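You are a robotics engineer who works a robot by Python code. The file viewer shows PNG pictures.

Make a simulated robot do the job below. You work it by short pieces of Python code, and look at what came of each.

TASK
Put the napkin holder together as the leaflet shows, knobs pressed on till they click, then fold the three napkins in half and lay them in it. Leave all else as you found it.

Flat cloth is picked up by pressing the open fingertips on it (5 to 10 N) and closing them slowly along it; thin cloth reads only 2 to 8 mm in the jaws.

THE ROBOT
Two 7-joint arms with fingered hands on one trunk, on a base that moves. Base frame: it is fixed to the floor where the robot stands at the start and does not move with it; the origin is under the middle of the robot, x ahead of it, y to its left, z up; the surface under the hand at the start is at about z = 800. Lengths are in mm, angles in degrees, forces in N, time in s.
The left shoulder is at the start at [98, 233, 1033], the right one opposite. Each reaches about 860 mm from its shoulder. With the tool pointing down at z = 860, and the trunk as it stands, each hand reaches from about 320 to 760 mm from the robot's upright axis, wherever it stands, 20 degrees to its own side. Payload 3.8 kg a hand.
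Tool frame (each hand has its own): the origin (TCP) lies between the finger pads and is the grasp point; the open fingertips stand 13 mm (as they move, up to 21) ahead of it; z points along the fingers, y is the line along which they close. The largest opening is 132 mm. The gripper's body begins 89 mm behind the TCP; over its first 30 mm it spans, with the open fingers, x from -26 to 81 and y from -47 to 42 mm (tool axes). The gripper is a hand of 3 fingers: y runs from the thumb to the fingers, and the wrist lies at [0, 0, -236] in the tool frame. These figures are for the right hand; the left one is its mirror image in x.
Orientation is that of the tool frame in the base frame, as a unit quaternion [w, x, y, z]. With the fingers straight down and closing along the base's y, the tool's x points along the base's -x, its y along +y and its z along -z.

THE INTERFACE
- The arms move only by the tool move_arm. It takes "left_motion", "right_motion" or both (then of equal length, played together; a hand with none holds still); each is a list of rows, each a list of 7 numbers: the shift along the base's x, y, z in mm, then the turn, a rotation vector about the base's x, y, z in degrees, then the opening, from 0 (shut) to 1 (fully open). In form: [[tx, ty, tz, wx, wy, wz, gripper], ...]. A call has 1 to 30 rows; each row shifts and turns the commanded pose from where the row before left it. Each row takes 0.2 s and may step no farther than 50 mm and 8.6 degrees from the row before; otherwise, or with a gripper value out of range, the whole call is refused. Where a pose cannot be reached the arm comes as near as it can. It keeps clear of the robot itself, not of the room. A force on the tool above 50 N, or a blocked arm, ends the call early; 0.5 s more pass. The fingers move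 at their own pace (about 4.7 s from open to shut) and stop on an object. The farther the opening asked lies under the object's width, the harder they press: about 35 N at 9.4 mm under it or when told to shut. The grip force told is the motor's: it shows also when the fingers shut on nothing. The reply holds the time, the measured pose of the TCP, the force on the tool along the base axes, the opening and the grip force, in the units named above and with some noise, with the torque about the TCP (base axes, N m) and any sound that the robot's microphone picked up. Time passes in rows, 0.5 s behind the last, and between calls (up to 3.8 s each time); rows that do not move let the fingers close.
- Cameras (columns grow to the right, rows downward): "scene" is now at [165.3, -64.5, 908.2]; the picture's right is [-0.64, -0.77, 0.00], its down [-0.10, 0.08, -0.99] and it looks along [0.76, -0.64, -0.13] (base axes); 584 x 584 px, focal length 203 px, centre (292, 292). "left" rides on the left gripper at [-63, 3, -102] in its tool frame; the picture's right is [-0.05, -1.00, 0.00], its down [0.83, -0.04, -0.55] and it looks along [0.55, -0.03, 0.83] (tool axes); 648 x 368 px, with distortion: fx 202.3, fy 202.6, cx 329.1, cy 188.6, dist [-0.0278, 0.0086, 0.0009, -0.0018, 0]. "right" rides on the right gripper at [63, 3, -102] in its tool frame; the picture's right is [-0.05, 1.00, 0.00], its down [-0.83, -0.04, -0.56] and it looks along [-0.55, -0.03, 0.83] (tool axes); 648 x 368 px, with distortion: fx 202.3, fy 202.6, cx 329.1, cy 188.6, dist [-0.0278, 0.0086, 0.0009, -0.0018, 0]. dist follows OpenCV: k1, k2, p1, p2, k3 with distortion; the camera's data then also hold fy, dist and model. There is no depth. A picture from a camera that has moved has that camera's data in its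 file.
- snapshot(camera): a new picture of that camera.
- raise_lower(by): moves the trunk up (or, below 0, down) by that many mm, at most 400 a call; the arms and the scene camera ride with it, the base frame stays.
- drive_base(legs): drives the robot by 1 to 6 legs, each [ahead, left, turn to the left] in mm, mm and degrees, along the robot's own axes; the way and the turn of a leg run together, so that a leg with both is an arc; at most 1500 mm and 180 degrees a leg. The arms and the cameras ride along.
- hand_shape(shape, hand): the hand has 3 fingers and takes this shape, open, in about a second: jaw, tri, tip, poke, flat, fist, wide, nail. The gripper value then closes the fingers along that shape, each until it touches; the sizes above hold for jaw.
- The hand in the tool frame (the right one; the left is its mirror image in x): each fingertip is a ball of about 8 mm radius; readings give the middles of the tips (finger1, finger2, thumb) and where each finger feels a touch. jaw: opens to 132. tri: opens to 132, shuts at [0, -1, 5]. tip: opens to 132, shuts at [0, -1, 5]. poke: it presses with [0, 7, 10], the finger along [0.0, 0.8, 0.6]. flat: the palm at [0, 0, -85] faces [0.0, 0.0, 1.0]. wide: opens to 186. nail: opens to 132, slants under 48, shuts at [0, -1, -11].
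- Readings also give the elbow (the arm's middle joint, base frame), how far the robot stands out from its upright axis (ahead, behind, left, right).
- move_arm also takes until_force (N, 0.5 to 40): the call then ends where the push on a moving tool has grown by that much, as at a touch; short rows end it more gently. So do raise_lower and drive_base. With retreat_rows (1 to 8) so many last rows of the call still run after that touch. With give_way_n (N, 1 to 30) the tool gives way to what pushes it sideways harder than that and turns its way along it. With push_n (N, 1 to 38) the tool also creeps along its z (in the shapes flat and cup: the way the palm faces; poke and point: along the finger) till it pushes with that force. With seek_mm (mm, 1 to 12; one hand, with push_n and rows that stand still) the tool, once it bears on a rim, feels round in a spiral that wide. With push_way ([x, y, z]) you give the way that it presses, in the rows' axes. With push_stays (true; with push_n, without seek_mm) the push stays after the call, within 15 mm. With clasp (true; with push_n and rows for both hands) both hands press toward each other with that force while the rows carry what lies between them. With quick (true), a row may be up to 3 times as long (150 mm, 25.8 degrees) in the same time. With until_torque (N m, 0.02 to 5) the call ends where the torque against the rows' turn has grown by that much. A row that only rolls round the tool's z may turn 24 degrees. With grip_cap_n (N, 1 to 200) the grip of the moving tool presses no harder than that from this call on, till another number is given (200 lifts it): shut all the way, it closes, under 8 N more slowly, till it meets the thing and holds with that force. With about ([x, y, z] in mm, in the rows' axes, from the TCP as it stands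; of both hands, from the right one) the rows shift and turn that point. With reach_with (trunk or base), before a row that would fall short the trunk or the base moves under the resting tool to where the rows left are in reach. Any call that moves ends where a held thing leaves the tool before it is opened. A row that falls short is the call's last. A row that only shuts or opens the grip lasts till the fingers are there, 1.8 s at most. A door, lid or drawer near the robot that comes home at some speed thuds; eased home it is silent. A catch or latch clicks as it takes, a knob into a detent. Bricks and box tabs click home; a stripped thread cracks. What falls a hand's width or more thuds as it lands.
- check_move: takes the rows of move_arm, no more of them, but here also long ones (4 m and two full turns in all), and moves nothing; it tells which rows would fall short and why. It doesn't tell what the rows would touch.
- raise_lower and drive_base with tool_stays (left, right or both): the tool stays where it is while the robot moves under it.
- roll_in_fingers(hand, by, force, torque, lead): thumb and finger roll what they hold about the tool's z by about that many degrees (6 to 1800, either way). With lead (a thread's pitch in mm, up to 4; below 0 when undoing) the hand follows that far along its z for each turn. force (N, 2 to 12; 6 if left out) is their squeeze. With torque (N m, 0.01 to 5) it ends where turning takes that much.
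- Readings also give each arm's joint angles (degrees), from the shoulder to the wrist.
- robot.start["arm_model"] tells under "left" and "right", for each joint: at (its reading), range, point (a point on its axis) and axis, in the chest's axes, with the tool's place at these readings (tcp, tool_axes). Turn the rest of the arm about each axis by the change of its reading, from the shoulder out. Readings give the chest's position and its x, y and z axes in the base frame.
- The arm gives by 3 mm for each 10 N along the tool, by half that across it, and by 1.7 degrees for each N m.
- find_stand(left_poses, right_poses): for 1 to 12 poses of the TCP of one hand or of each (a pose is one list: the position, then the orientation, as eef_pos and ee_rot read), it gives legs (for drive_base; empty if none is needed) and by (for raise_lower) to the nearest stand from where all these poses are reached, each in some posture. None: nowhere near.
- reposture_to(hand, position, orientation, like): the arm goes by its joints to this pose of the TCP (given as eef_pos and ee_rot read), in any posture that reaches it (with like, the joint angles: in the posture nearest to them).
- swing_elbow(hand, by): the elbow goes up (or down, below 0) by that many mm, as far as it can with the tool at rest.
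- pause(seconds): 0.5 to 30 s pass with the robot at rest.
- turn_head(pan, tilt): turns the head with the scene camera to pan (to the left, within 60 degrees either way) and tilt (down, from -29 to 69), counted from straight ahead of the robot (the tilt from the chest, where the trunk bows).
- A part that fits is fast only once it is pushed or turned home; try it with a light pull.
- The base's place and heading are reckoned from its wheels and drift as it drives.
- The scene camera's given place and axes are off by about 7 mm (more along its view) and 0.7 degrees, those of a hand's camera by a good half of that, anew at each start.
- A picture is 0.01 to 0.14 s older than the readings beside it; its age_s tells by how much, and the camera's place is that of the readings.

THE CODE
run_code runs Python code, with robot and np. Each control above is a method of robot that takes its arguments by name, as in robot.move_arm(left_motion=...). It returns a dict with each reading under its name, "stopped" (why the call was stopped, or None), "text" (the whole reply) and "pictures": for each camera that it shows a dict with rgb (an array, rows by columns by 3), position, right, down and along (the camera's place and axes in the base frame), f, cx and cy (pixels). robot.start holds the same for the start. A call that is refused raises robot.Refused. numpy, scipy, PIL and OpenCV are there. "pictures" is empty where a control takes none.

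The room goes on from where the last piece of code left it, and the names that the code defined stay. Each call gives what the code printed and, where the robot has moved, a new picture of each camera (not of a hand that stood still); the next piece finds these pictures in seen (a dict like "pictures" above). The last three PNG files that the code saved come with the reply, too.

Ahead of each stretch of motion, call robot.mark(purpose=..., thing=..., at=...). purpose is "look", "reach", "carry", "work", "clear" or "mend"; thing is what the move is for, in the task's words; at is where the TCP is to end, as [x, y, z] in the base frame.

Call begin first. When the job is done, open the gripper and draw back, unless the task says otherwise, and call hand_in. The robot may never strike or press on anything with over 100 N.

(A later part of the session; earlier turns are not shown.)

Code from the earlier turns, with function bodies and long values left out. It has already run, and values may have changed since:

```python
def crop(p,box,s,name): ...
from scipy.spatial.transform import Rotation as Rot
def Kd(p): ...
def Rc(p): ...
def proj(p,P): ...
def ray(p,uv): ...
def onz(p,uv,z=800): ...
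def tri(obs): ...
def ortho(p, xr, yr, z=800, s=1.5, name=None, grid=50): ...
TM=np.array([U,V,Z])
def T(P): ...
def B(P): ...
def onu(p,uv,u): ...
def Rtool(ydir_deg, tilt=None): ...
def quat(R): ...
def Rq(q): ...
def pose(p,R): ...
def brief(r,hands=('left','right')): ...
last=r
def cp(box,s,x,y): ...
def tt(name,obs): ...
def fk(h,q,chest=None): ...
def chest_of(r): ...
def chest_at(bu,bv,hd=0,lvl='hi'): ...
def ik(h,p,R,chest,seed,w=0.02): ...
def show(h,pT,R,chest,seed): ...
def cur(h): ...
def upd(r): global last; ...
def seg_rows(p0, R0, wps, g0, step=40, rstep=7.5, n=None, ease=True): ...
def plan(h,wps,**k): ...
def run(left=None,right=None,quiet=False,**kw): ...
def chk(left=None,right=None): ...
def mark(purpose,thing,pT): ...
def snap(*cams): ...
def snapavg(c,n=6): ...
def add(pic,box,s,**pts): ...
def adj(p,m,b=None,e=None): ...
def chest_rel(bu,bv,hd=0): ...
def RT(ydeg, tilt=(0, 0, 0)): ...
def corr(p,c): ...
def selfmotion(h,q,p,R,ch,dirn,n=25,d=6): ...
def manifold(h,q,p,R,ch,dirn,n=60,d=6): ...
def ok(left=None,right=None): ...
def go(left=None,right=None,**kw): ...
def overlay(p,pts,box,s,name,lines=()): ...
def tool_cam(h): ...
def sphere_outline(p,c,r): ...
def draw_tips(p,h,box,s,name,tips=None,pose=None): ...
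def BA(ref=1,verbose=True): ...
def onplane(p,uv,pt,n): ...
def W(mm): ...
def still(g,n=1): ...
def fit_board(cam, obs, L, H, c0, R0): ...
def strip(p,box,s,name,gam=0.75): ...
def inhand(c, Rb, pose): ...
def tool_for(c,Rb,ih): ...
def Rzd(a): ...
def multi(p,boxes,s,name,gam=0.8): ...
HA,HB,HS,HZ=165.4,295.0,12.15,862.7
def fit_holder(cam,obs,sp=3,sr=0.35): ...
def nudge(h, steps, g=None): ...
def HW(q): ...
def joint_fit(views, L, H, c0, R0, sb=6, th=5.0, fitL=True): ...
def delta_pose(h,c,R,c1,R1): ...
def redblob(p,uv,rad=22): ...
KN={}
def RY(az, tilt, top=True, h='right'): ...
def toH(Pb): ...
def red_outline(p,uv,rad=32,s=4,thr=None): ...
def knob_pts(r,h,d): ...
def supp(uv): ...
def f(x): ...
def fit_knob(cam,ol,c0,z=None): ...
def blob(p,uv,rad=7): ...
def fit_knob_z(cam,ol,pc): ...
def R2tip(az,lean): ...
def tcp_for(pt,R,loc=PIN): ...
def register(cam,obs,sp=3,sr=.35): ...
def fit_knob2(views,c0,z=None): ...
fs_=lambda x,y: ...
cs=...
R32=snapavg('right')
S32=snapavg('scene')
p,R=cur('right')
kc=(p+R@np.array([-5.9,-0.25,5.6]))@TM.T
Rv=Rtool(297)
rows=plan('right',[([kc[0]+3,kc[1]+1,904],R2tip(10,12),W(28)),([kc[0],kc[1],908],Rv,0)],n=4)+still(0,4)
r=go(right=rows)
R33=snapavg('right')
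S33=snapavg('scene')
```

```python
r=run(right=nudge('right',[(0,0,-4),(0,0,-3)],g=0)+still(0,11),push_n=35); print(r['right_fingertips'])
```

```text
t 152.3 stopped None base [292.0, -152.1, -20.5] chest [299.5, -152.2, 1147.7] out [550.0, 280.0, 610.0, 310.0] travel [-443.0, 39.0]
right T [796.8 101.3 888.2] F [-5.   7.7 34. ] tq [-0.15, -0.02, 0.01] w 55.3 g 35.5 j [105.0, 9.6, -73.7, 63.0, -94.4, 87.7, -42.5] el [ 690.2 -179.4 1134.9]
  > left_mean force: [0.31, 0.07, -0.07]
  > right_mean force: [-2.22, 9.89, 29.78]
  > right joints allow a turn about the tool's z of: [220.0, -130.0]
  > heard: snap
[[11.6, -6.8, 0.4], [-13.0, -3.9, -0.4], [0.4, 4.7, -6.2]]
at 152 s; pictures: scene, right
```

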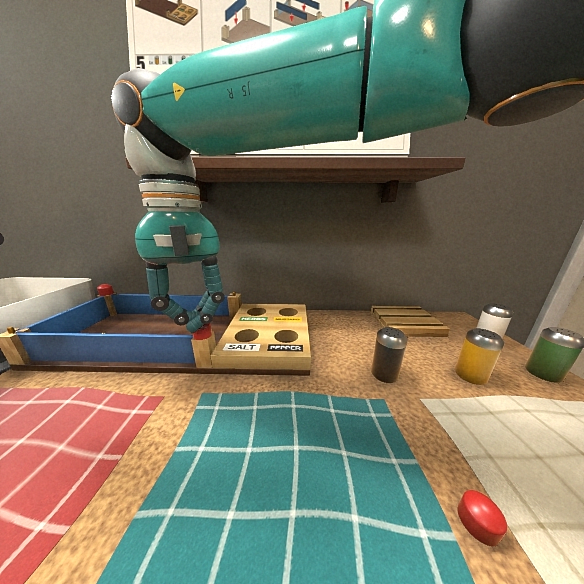

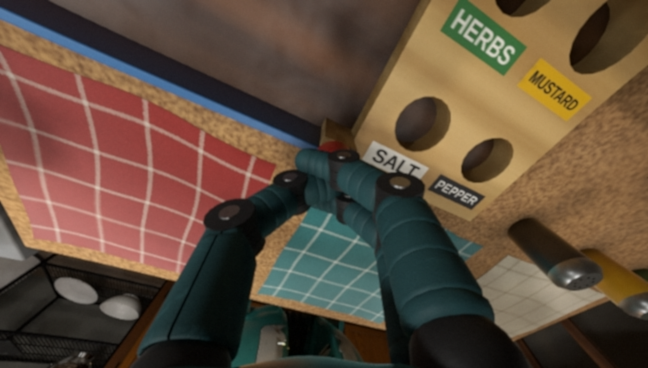

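```python
mark('clear','knob',[790,80,925])
r=run(right=nudge('right',[(0,0,10),(0,0,12),(0,0,12)],g=0),quiet=True)
def R2tip(az,lean):
    d=np.array([-0.33,0.942,0.045]);d/=np.linalg.norm(d); z=np.array([0,0,1.]);z=z-d*(d@z);z/=np.linalg.norm(z); n=np.cross(d,z)
    Q=np.array([n,d,z]).T
    return Rzd(az)@Rot.from_rotvec(np.radians(B([0,-lean,0]))).as_matrix()@Rtool(270)@Q.T
PIN=np.array([-6.0,-0.5,5.4])
ch=chest_of(last)
for az in (40,55,70,85):
    Rp=R2tip(az,33); tg=tcp_for([622.7,-189.2,813.5],Rp)
    rows=plan('right',[([740,-40,925],R2tip(az/2,15),W(34)),(tg+[0,-10,55],Rp,W(34)),(tg,Rp,W(34))])
    print(az,len(rows)); chk(right=rows); show('right',list(tg.round()),Rp,ch,[80,70,-70,130,-110,60,-50])
for az in (0,10,20):
    Rp=R2tip(az,33); tg=tcp_for([964,93,862.7+22+12.5],Rp); show('right',list(tg.round()),Rp,ch,[103,15,-78,63,-125,65,-40])
```

```text
40 12
right hand would fall short: row 8, 9, 10 (row 8: joint 4, 6 at its end (1 is at the shoulder); short by 23.0 mm and 3.0 degrees; the last pose is in reach with the trunk moved by -350.0 mm; with reach_with the robot looks for a place from which the rows are in reach)
right fingertips at the last pose, as now bent (base frame): [[527.0, -383.0, 823.0], [512.0, -398.0, 811.0], [521.0, -397.0, 822.0]]
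right [np.float64(623.0), np.float64(-186.0), np.float64(821.0)] err 39.8 [   7.    1.   -0.  144. -158.  110. -135.] elbow [ 333. -283.  818.] wrist [ 566. -272. 1005.]
55 12
right hand would fall short: row 8, 9, 10 (row 8: joint 4 at its end (1 is at the shoulder); short by 22.0 mm and 4.0 degrees; the last pose is in reach with the trunk moved by -350.0 mm; with reach_with the robot looks for a place from which the rows are in reach)
right fingertips at the last pose, as now bent (base frame): [[523.0, -381.0, 823.0], [513.0, -399.0, 811.0], [522.0, -396.0, 822.0]]
right [np.float64(622.0), np.float64(-186.0), np.float64(821.0)] err 23.6 [   8.   16.   -1.  144. -139.  104. -135.] elbow [ 341. -370.  830.] wrist [ 569. -297. 1009.]
70 12
right hand would fall short: row 9, 10 (row 9: joint 4, 6 at its end (1 is at the shoulder); short by 39.0 mm and 7.0 degrees; another posture of the arm reaches the last pose; with reach_with the robot looks for a place from which the rows are in reach)
right fingertips at the last pose, as now bent (base frame): [[519.0, -380.0, 823.0], [512.0, -400.0, 811.0], [521.0, -395.0, 822.0]]
right [np.float64(622.0), np.float64(-186.0), np.float64(821.0)] err 4.4 [   9.   29.   -4.  144. -127.   98. -137.] elbow [ 358. -435.  856.] wrist [ 574. -306. 1017.]
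85 14
every row is in reach
right fingertips at the last pose, as now bent (base frame): [[515.0, -380.0, 823.0], [514.0, -401.0, 811.0], [521.0, -394.0, 822.0]]
right [np.float64(621.0), np.float64(-186.0), np.float64(821.0)] err 0.0 [  71.   87.  -86.  142. -115.   33. -117.] elbow [ 519. -569. 1152.] wrist [ 599. -313. 1019.]
right [np.float64(967.0), np.float64(95.0), np.float64(904.0)] err 0.0 [ 107.    3.  -78.   44. -122.   73.  -39.] elbow [ 677. -144. 1132.] wrist [ 838.  106. 1102.]
right [np.float64(966.0), np.float64(96.0), np.float64(904.0)] err 0.0 [ 106.    8.  -78.   52. -121.   69.  -46.] elbow [ 688. -173. 1133.] wrist [ 838.   84. 1102.]
right [np.float64(966.0), np.float64(96.0), np.float64(904.0)] err 0.0 [ 104.   13.  -78.   57. -120.   65.  -55.] elbow [ 695. -197. 1132.] wrist [ 842.   62. 1102.]
at 154 s; pictures: scene, right
```

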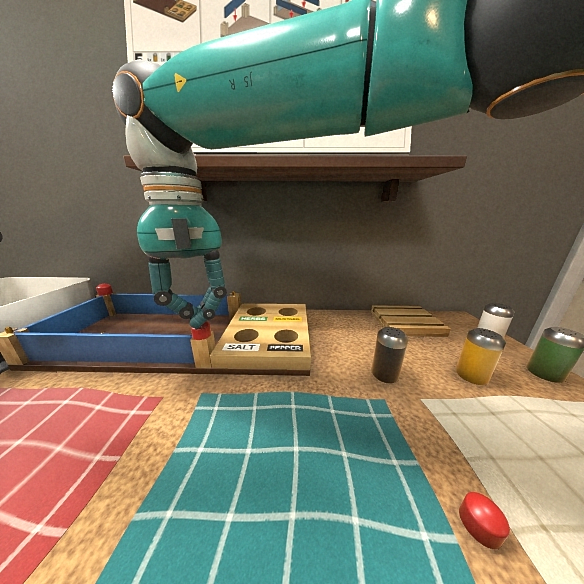

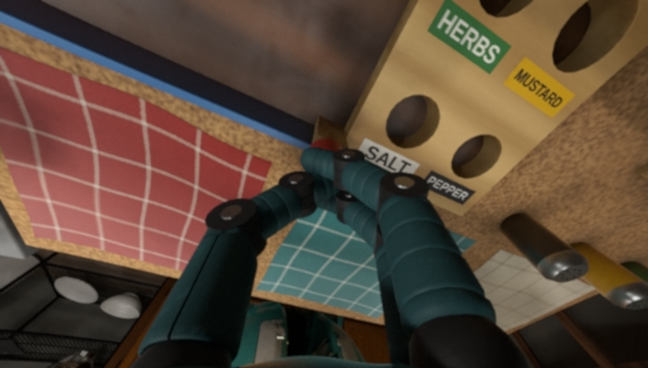

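```python
brief(last,('right',))
Rp=R2tip(95,35); tg=tcp_for([622.7,-189.2,813.6],Rp)
p,R=cur('right')
rows=plan('right',[((p@TM.T)+[0,0,28],None,0)],n=2)
rows+=seg_rows(p+[0,0,28],R,[(B(a),b,c) for a,b,c in [([745,-60,925],R2tip(55,18),W(34)),(tg+[8,-18,65],Rp,W(34)),(tg+[0,-5,30],Rp,W(34))]],0,step=42)
chk(right=rows+nudge('right',[(0,5,-30)]))
```

```text
t 153.5 stopped stopped in row 2 (right hand): the held thing left the tool; the commanded pose is now the measured one base [292.0, -152.1, -20.5] chest [302.1, -153.6, 1147.1] out [560.0, 280.0, 610.0, 310.0] travel [-442.0, 39.0]
right T [799.2  96.7 894.1] F [-0.3  0.7  0.8] tq [0.03, -0.04, 0.0] w 0.0 g 35.2 j [105.7, 10.1, -73.5, 63.3, -93.8, 88.8, -42.3] el [ 690.8 -181.2 1139. ]
  > right joints allow a turn about the tool's z of: [210.0, -130.0]
  > stopped in row 2 (right hand): the held thing left the tool; the commanded pose is now the measured one
every row is in reach
right fingertips at the last pose, as now bent (base frame): [[511.0, -381.0, 823.0], [515.0, -401.0, 810.0], [521.0, -393.0, 822.0]]
at 155 s; pictures: scene
```

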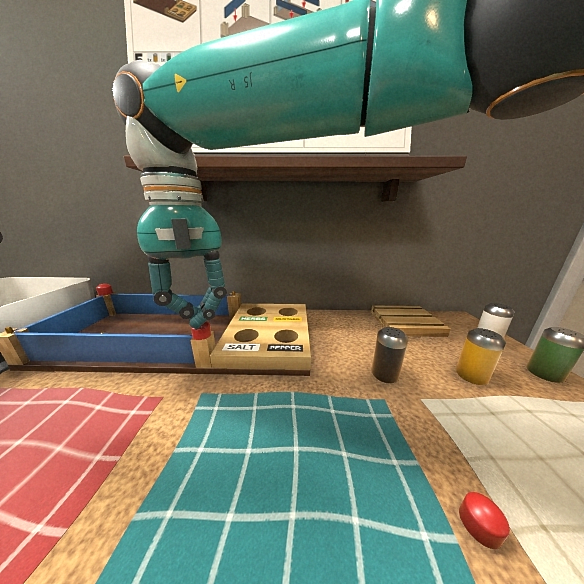

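```python
mark('reach','knob',tg)
r=run(right=rows)
R34=snapavg('right');S34=snapavg('scene'); print(r['right_fingertips'])
draw_tips(corr(R34,'right'),'right',(250,120,410,250),6,'a.png'); crop(S34,(170,290,235,355),10,'b.png')
```

```text
t 159.1 stopped None base [292.1, -152.1, -20.5] chest [302.4, -153.5, 1146.9] out [480.0, 280.0, 610.0, 610.0] travel [-442.0, 39.0]
right T [ 620.7 -191.6  849.3] F [-0.7 -0.3 -1. ] tq [0.09, -0.13, -0.08] w 34.8 g 0.0 j [65.3, 89.6, -72.9, 139.6, -89.8, 37.4, -145.3] el [ 500.8 -576.4 1156.9]
  > right joints allow a turn about the tool's z of: [310.0, -20.0]
[[11.9, 25.3, 4.8], [-12.0, 24.9, 5.2], [0.3, -26.8, 4.2]]
at 159 s; pictures: scene, right, a.png, b.png
```

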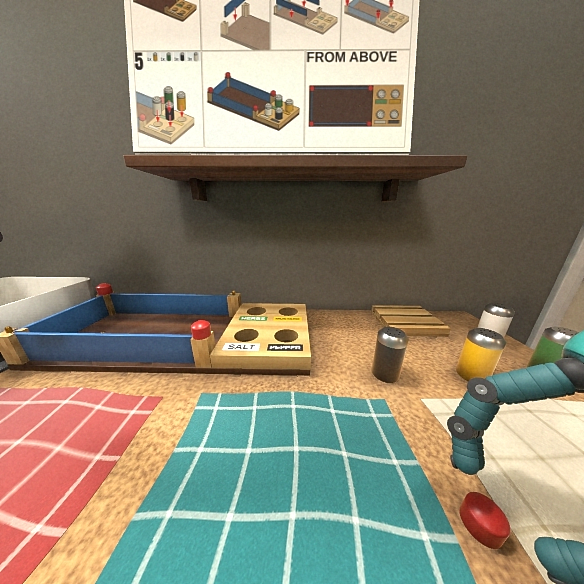

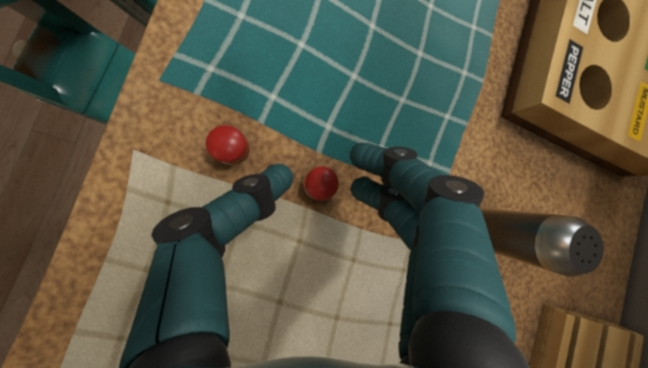

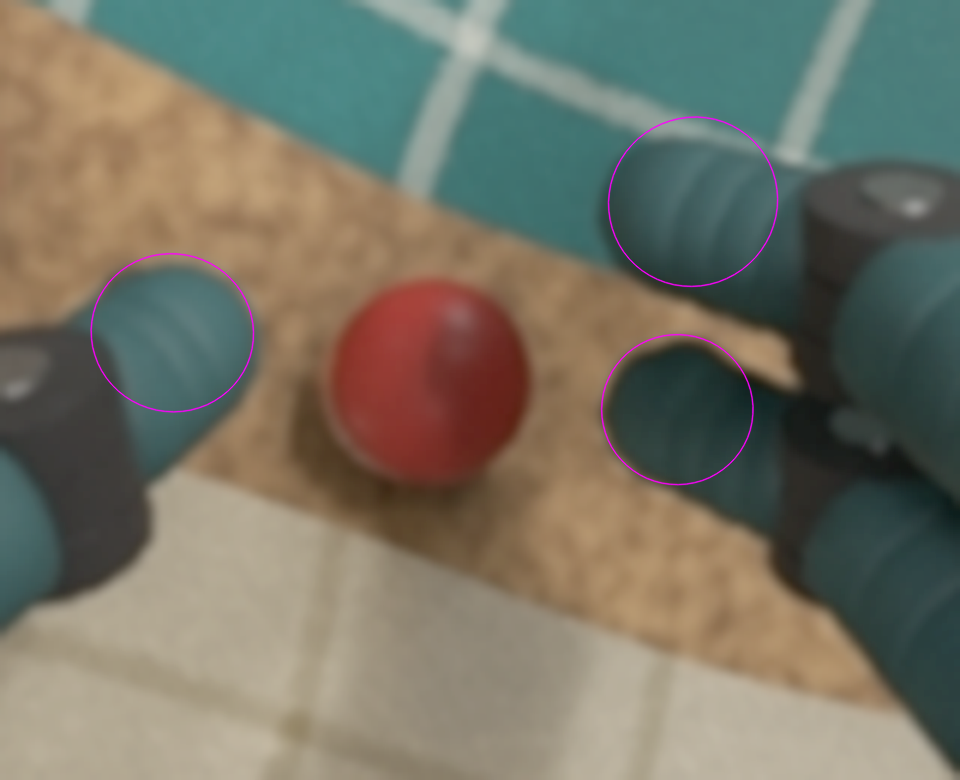

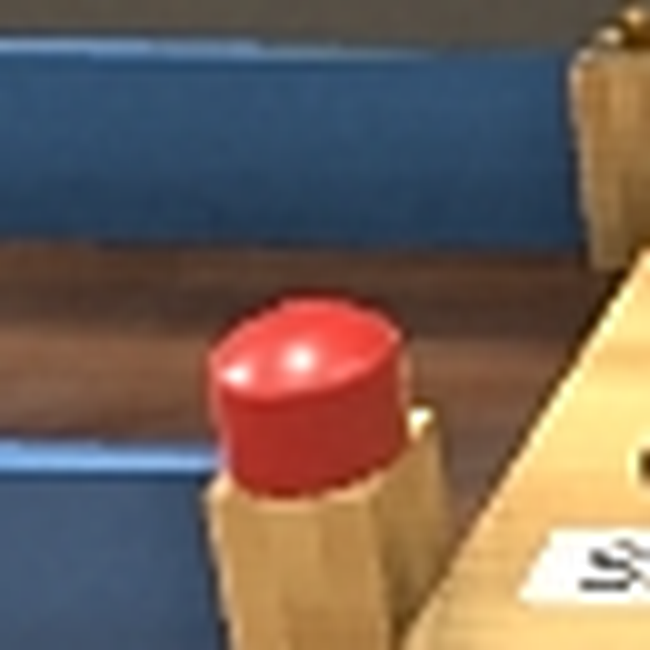

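```python
c34=corr(R34,'right')
k=fit_knob(c34,red_outline(R34,(321,184)),[622,-189,800.5],z=800.5); print(T(onz(c34,cp((250,120),6,431,383),816)))
KN['k1']=fit_knob(c34,red_outline(R34,(227,145)),[550,-183,800.5],z=800.5)
tg=tcp_for([k[0],k[1],814],Rp,np.array([-6.7,-0.5,5.4])); print(tg)
r=go(right=plan('right',[(tg+[0,0,12],Rp,W(30)),(tg,Rp,W(30))],step=12),until_force=3)
R35=snapavg('right'); draw_tips(corr(R35,'right'),'right',(250,120,410,250),6,'a.png')
print(T(onz(corr(R35,'right'),red_outline(R35,(322,190)).mean(0),816)))
p,R=cur('right'); print([T(p+R@np.array(t)) for t in r['right_fingertips']])
```

```text
knob [ 626.8 -192.4  800.5] 1.1
[ 626.4 -192.7  816. ]
knob [ 553.5 -186.3  800.5] 2.2
[ 624.61424043 -190.26970941  822.07628659]
t 160.6 stopped None base [292.0, -152.1, -20.5] chest [302.2, -153.6, 1146.9] out [480.0, 280.0, 610.0, 600.0] travel [-442.0, 39.0]
right T [ 624.8 -190.9  821.4] F [-0.6 -0.6 -0.9] tq [0.11, -0.12, -0.07] w 29.3 g 0.0 j [62.8, 86.2, -74.5, 136.4, -93.8, 36.1, -145.3] el [ 509.3 -573.4 1138. ]
  > right joints allow a turn about the tool's z of: [310.0, -20.0]
[ 626.9 -192.9  816. ]
[array([ 640.9, -171.1,  827.9]), array([ 649.2, -190.4,  816.4]), array([ 602.9, -196.4,  812.4])]
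at 161 s; pictures: scene, right, a.png
```

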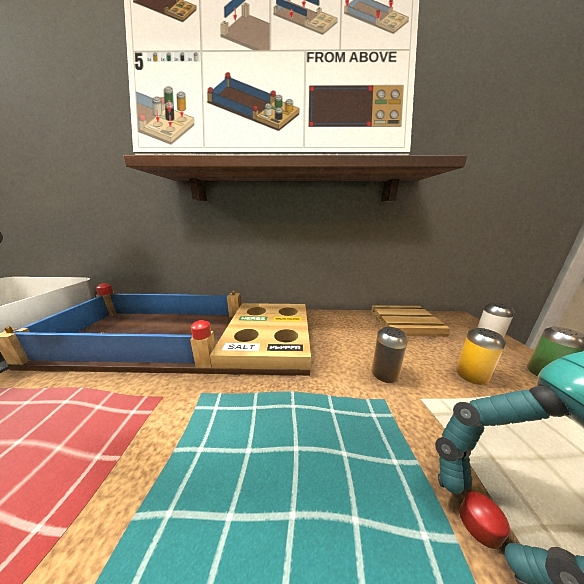

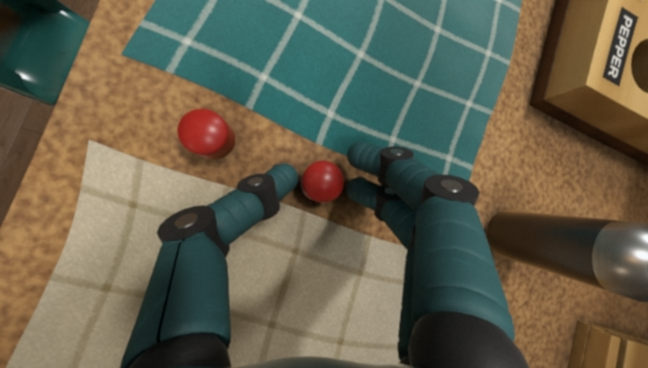

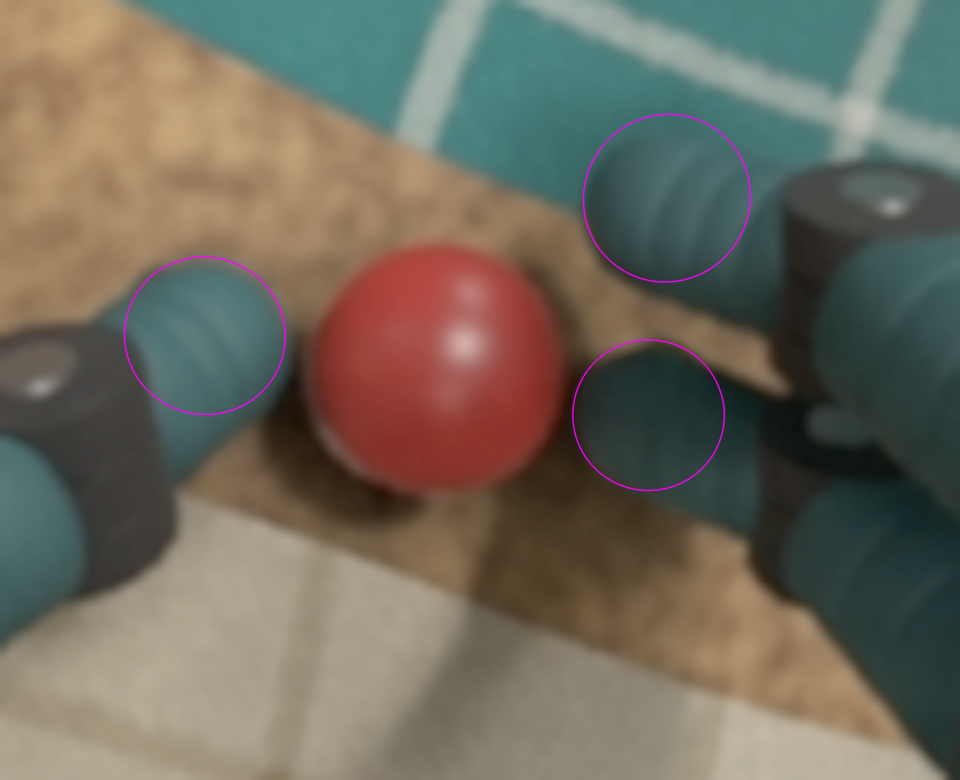

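```python
r=run(right=nudge('right',[(0,0,-1.0)],g=W(30))+still(W(17.5),3)); print(r['right_fingertips'])
R36=snapavg('right');S36=snapavg('scene'); draw_tips(corr(R36,'right'),'right',(250,120,410,250),6,'a.png'); crop(S36,(420,430,584,584),6,'b.png')
```

```text
t 162.3 stopped None base [292.0, -152.1, -20.5] chest [302.2, -153.6, 1146.9] out [480.0, 280.0, 610.0, 600.0] travel [-442.0, 39.0]
right T [ 624.8 -190.9  820.8] F [-0.6 -0.4 -0.5] tq [0.08, -0.12, -0.07] w 17.7 g 2.7 j [62.7, 86.1, -74.5, 136.4, -94.0, 36.1, -145.2] el [ 509.2 -573.3 1137. ]
  > left_mean force: [0.18, 0.07, -0.12]
  > right_mean force: [-0.92, -0.13, -0.62]
  > right_touch: [-, [-9.3, 14.1, 5.7], [-2.4, -10.7, 6.2]]
  > right joints allow a turn about the tool's z of: [310.0, -20.0]
[[12.1, 13.5, 4.0], [-12.3, 18.9, 6.1], [-0.2, -16.9, 3.2]]
at 162 s; pictures: scene, right, a.png, b.png
```

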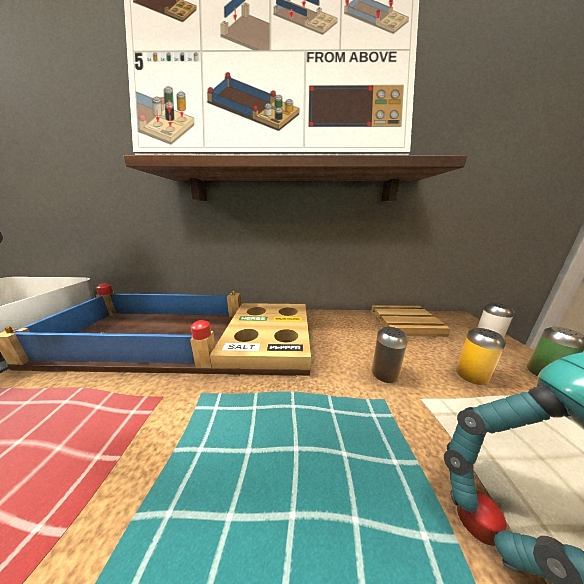

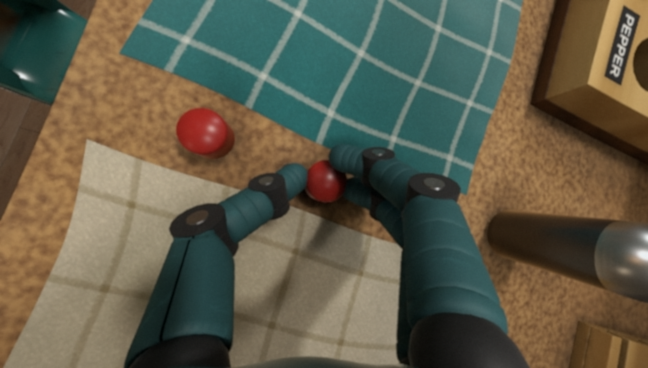

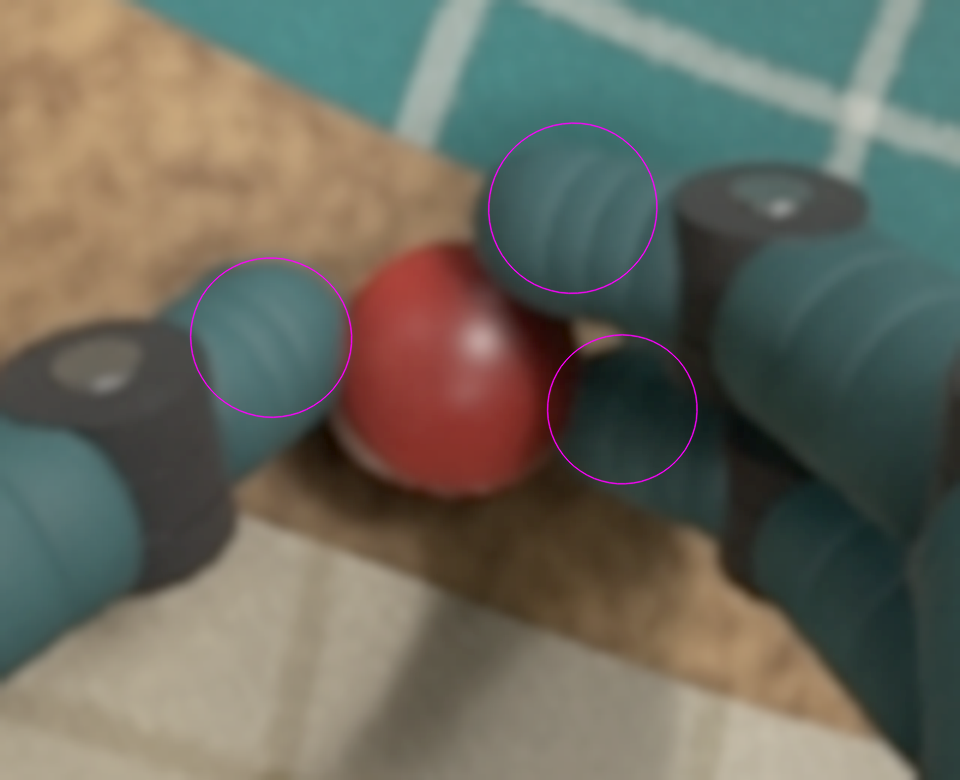

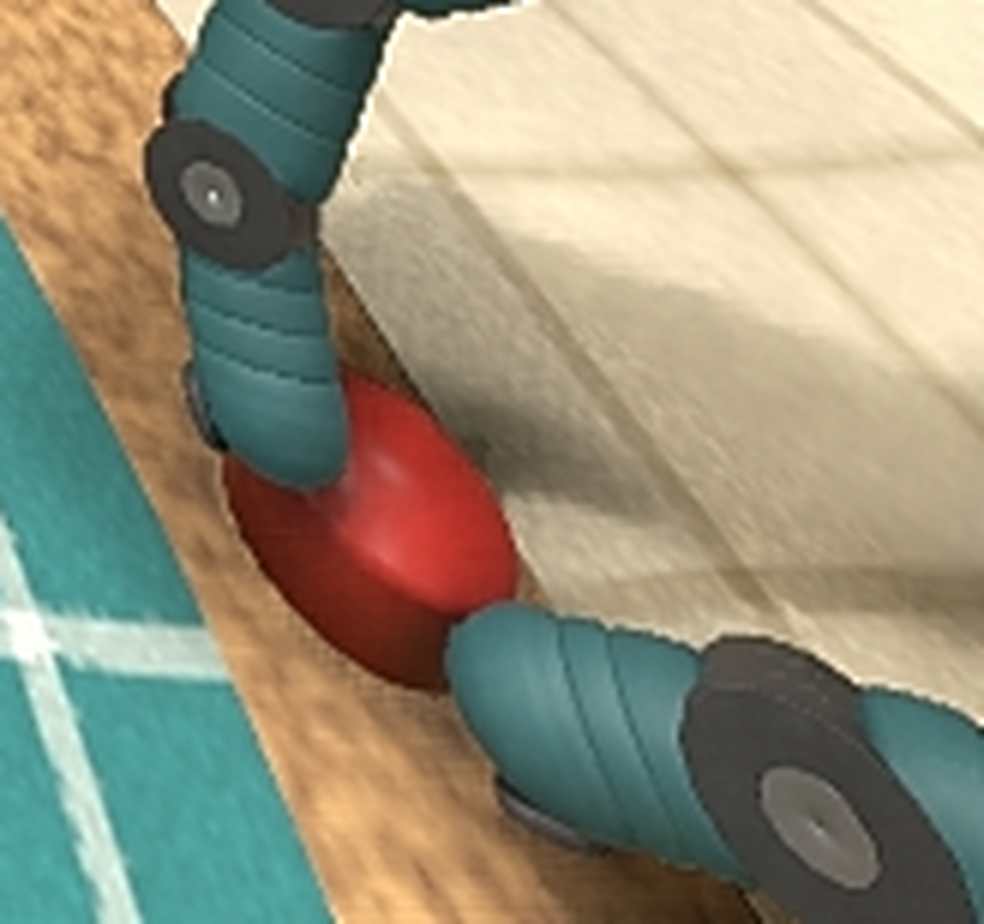

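```python
r=run(right=nudge('right',[(0,0,-1.6),(0,0,0)])); print(r['right_fingertips'])
mark('carry','knob',[966,96,900])
r=run(right=nudge('right',[(0,0,8),(3,2,18)])); print(r['right_fingertips'])
R37=snapavg('right');S37=snapavg('scene'); draw_tips(corr(R37,'right'),'right',(250,120,410,250),6,'a.png'); crop(S37,(420,400,584,584),5,'b.png')
```

```text
t 163.2 stopped None base [292.0, -152.1, -20.5] chest [302.1, -153.5, 1146.9] out [480.0, 280.0, 610.0, 600.0] travel [-442.0, 39.0]
right T [ 624.4 -191.1  819.7] F [-1.4 -0.5  1.2] tq [0.06, -0.13, -0.08] w 18.8 g 7.0 j [62.5, 86.0, -74.6, 136.3, -94.2, 36.0, -145.2] el [ 509.2 -573.3 1137. ]
  > right_touch: [[4.4, 7.3, 4.3], [-9.8, 13.1, 6.1], [-1.4, -11.2, 4.2]]
  > right joints allow a turn about the tool's z of: [320.0, -20.0]
[[12.6, 10.9, 2.8], [-11.8, 17.5, 4.8], [-0.7, -17.2, 3.3]]
t 164.1 stopped None base [292.0, -152.1, -20.5] chest [302.2, -153.6, 1146.9] out [480.0, 280.0, 610.0, 600.0] travel [-442.0, 39.0]
right T [ 627.3 -188.6  845.1] F [-0.6 -0.6 -0.9] tq [0.11, -0.12, -0.08] w 18.2 g 2.5 j [65.0, 87.9, -72.3, 138.2, -90.3, 38.1, -144.8] el [ 507.4 -573.9 1150.2]
  > right_touch: [-, [-8.7, 13.2, 6.8], [-1.7, -10.5, 6.2]]
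  > right joints allow a turn about the tool's z of: [310.0, -20.0]
[[12.1, 13.0, 4.1], [-11.8, 19.0, 6.2], [-0.1, -18.1, 4.0]]
at 164 s; pictures: scene, right, a.png, b.png
```

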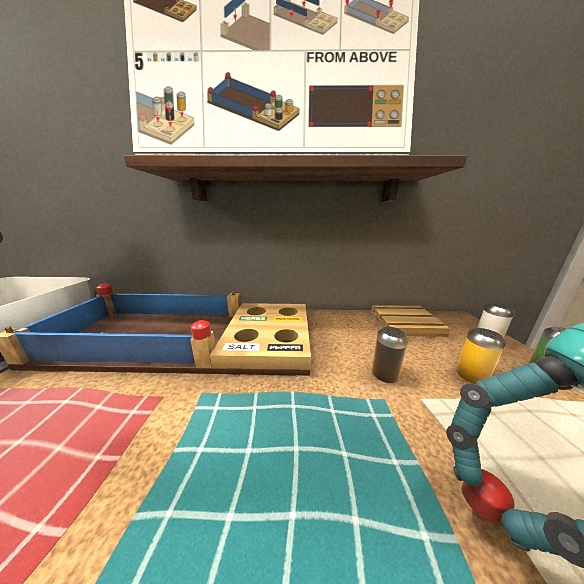

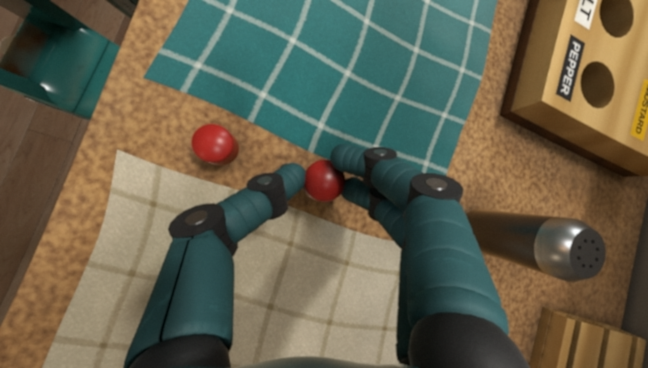

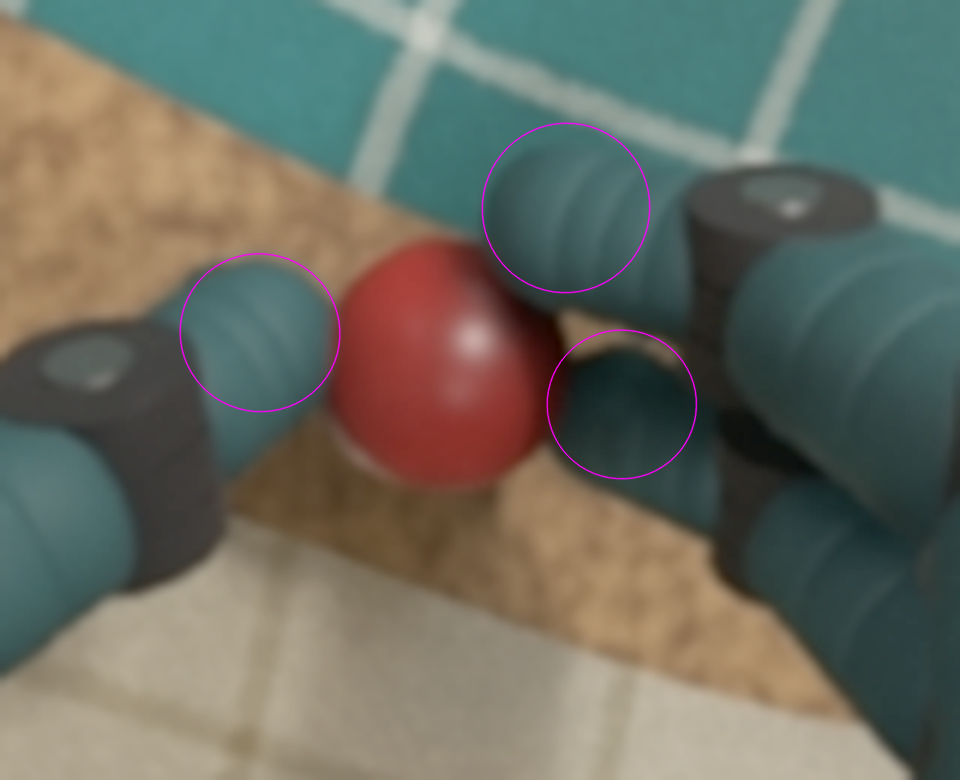

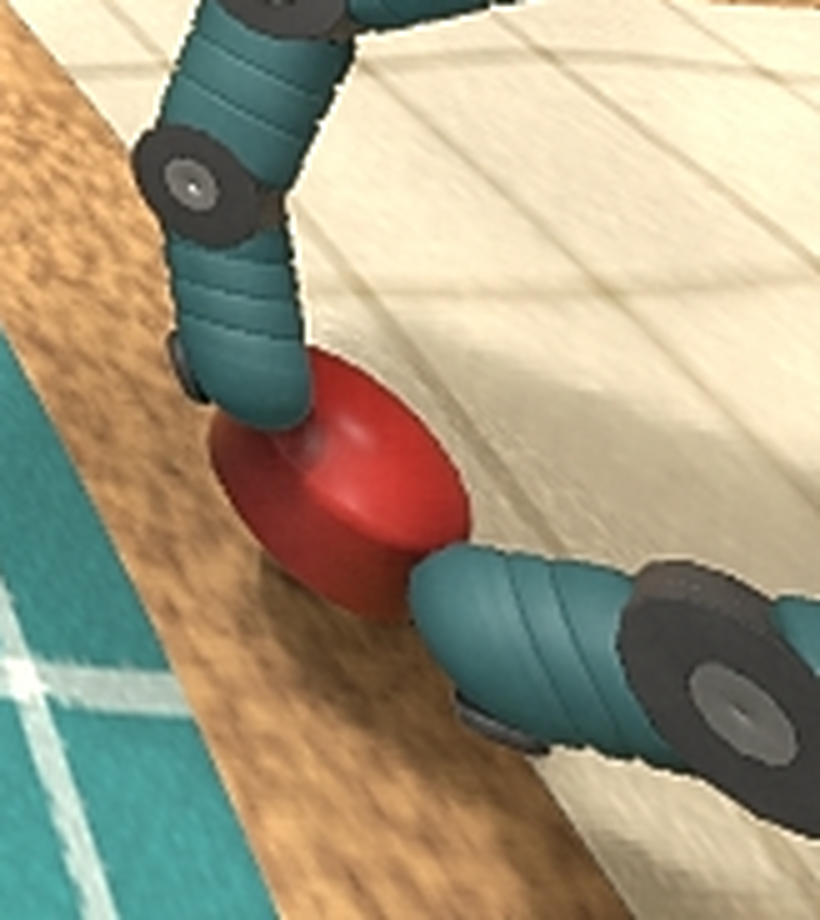

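```python
Rb_=R2tip(10,35); tg=tcp_for([965.5,94,862.7+21+14],Rb_); print(tg)
r=go(right=plan('right',[([660,-165,890],R2tip(85,35),None),([770,-70,915],R2tip(45,35),None),([900,50,915],Rb_,None),(tg+[-12,-6,4],Rb_,None),(tg,Rb_,None)],step=32,rstep=6)); print(r['right_fingertips'])
R38=snapavg('right',10);S38=snapavg('scene',10); fr=multi(R38,[(270,120,390,240)],9,'a.png',gam=.65); crop(S38,(200,255,270,325),13,'b.png')
```

```text
[967.38048535  96.46793702 904.92447657]
t 168.2 stopped None base [292.0, -152.1, -20.5] chest [302.2, -153.7, 1146.9] out [670.0, 280.0, 610.0, 310.0] travel [-442.0, 39.0]
right T [967.1  96.4 905.1] F [ 0. -2.  1.] tq [0.29, 0.01, 0.19] w 18.8 g 2.4 j [99.4, 7.7, -67.1, 55.1, -134.2, 73.6, -47.8] el [ 686.  -179.9 1102.7]
  > right_touch: [-, [-9.3, 12.1, 6.4], [-1.8, -12.5, 6.2]]
  > right joints allow a turn about the tool's z of: [230.0, -130.0]
[[12.1, 15.7, 5.1], [-12.0, 18.2, 6.1], [-0.5, -19.3, 3.7]]
at 168 s; pictures: scene, right, a.png, b.png
```

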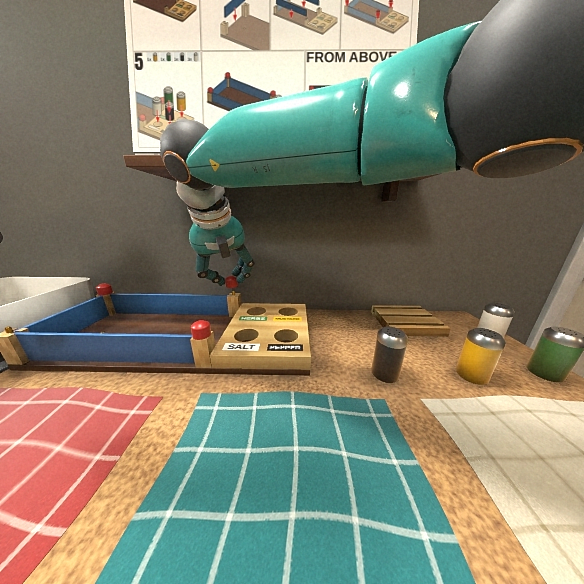

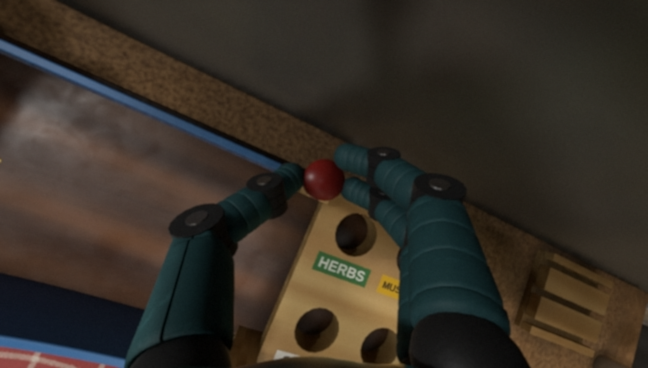

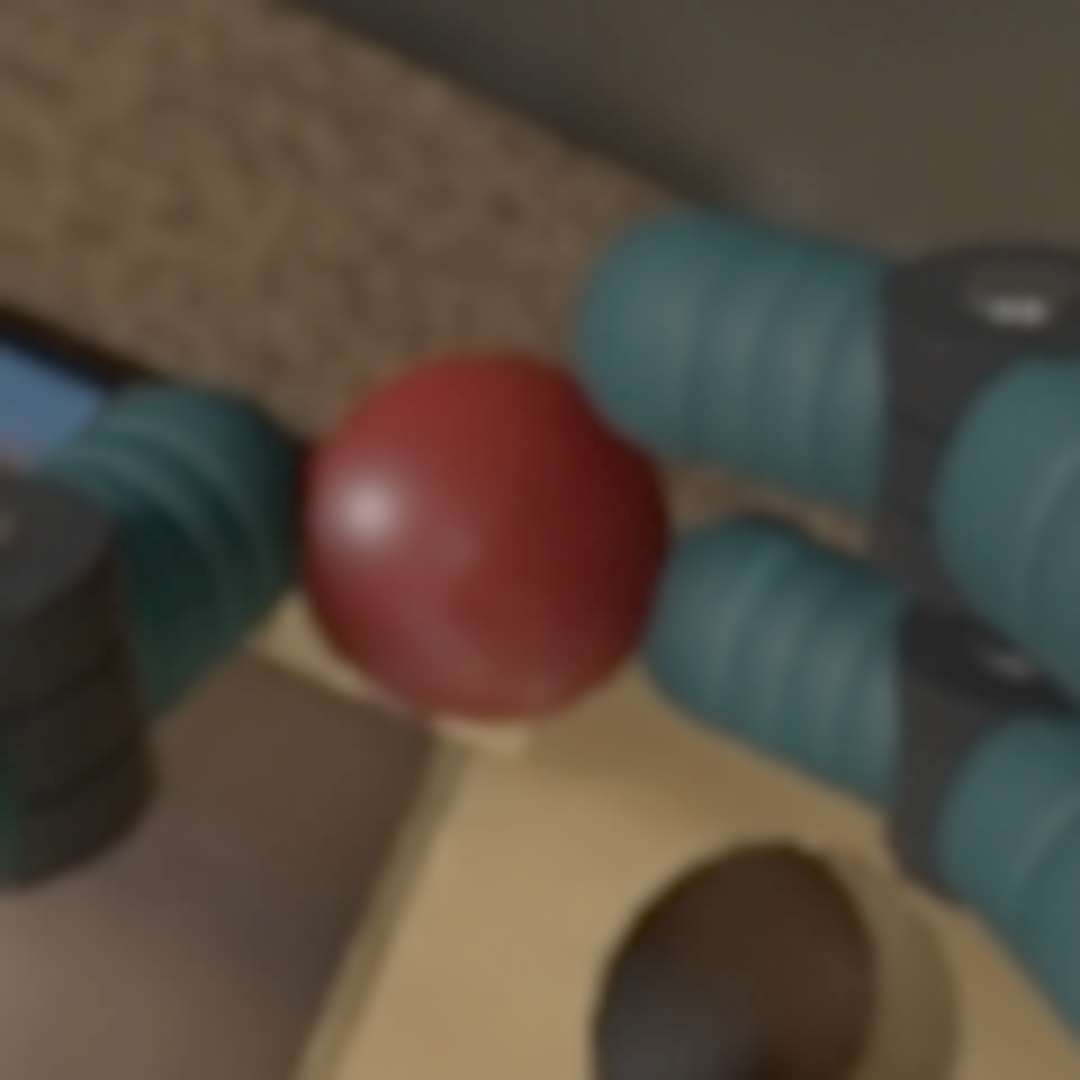

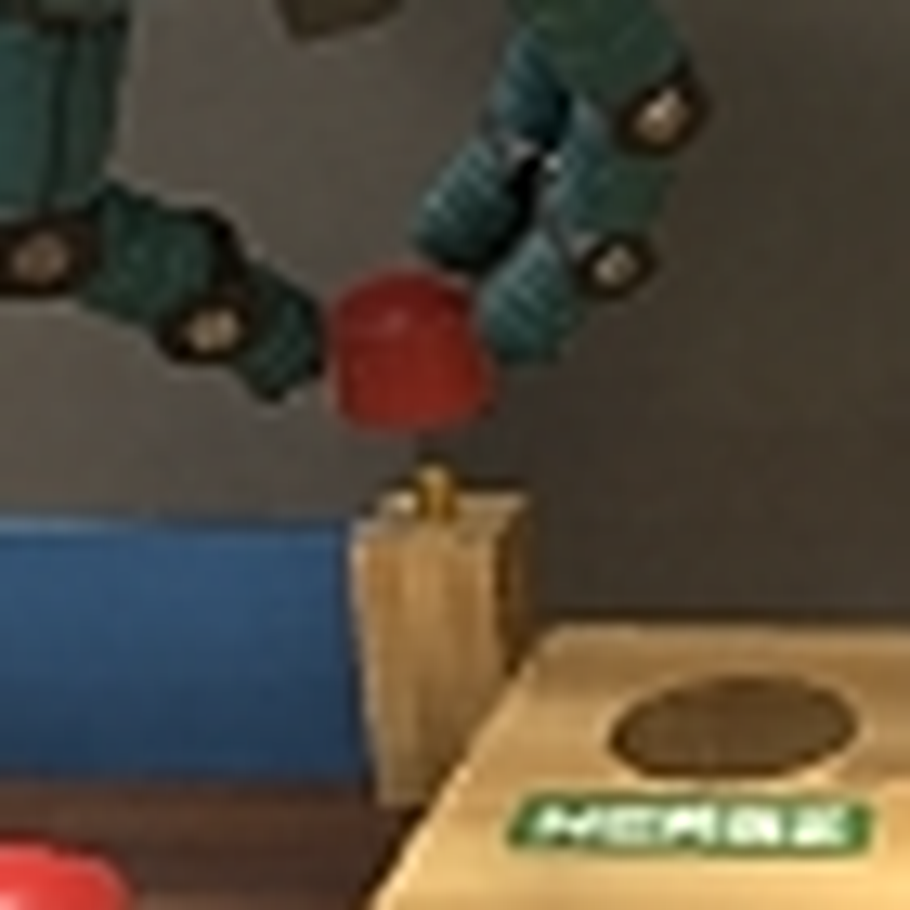

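```python
def hole_centre(p,cam,key,R=20.3):
    return None
g=multi(R38,[(325,205,390,265),(285,300,350,360)],10,'a.png',gam=.6)
fs_=lambda x,y:cp((200,255),13,x,y)
cr=register(corr(R38,'right'),dict(BR_fl=fr(249,652),BR_fr=fr(520,760),hH=(355.8,233.8),hS=(316.3,329.2)))
cs=register(corr(S38,'scene'),dict(BR_fl=fs_(350,540),BR_fr=fs_(492,542),BR_br=fs_(528,497),hH=fs_(735,727)))
for thr in (.30,.36):
    x=fit_knob2([(cr,red_outline(R38,(323,179),thr=thr)),(cs,red_outline(S38,(231,283),12,thr=thr))],[HA,0,21])
print('top centre',toH(onz(cr,fr(487,536),HZ+x[2]+16)).round(1))
print('tips',[toH(cur('right')[0]+cur('right')[1]@np.array(t)).round(1) for t in r['right_fingertips']])
```

```text
reg [-1.7 -0.7 -3.2] [ 0.74  0.35 -0.5 ] {'BR_fl': [1.4, 0.1], 'BR_fr': [-0.1, 0.0], 'hH': [-0.7, -0.8], 'hS': [-0.1, 0.4]}
reg [ 1.3 -0.1 -0.5] [ 0.02 -0.03 -0.16] {'BR_fl': [0.1, 0.2], 'BR_fr': [0.2, 0.1], 'BR_br': [0.2, -0.3], 'hH': [-0.6, -0.0]}
knob bottom centre (holder axes) [167.9   3.1  20.7   0.7  -5.8] 0.3
knob bottom centre (holder axes) [168.    3.   20.3   0.   -5.7] 0.55
top centre [166.5   2.8  36.3]
tips [array([187.6,  -3.8,  48.1]), array([172.2, -17.2,  35. ]), array([163.1,  21. ,  34.9])]
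at 168 s; pictures: a.png
```

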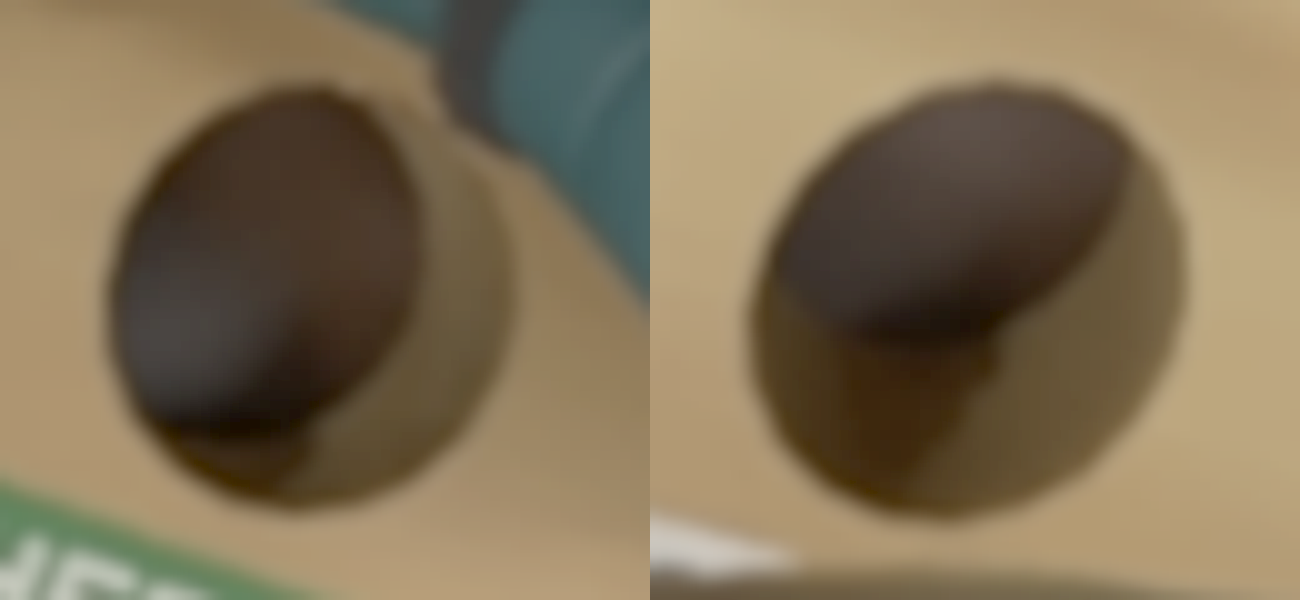

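```python
mark('work','knob',T(cur('right')[0])+[-1.4,-2.5,-17])
r=run(right=nudge('right',[(-1.4,-2.5,-4),(0,0,-4),(0,0,-3),(0,0,-2),(0,0,-1.5)]),until_force=4); print(r['right_fingertips'])
R39=snapavg('right',10);S39=snapavg('scene',10); fr=multi(R39,[(280,135,370,225)],11,'a.png',gam=.65); crop(S39,(210,265,260,315),18,'b.png')
```

```text
t 169.7 stopped None base [292.0, -152.1, -20.5] chest [302.2, -153.6, 1146.9] out [670.0, 280.0, 610.0, 310.0] travel [-442.0, 39.0]
right T [966.4  93.5 890.4] F [-0.1 -2.   1.2] tq [0.26, 0.01, 0.18] w 17.5 g 0.4 j [98.0, 7.9, -68.0, 55.6, -135.1, 72.5, -47.1] el [ 686.  -183.  1095.1]
  > right_touch: [-, [-9.0, 12.2, 7.9], [-2.1, -13.0, 5.9]]
  > right joints allow a turn about the tool's z of: [230.0, -130.0]
[[12.1, 15.7, 5.1], [-12.0, 18.2, 6.1], [-0.5, -19.3, 3.7]]
at 170 s; pictures: scene, right, a.png, b.png
```

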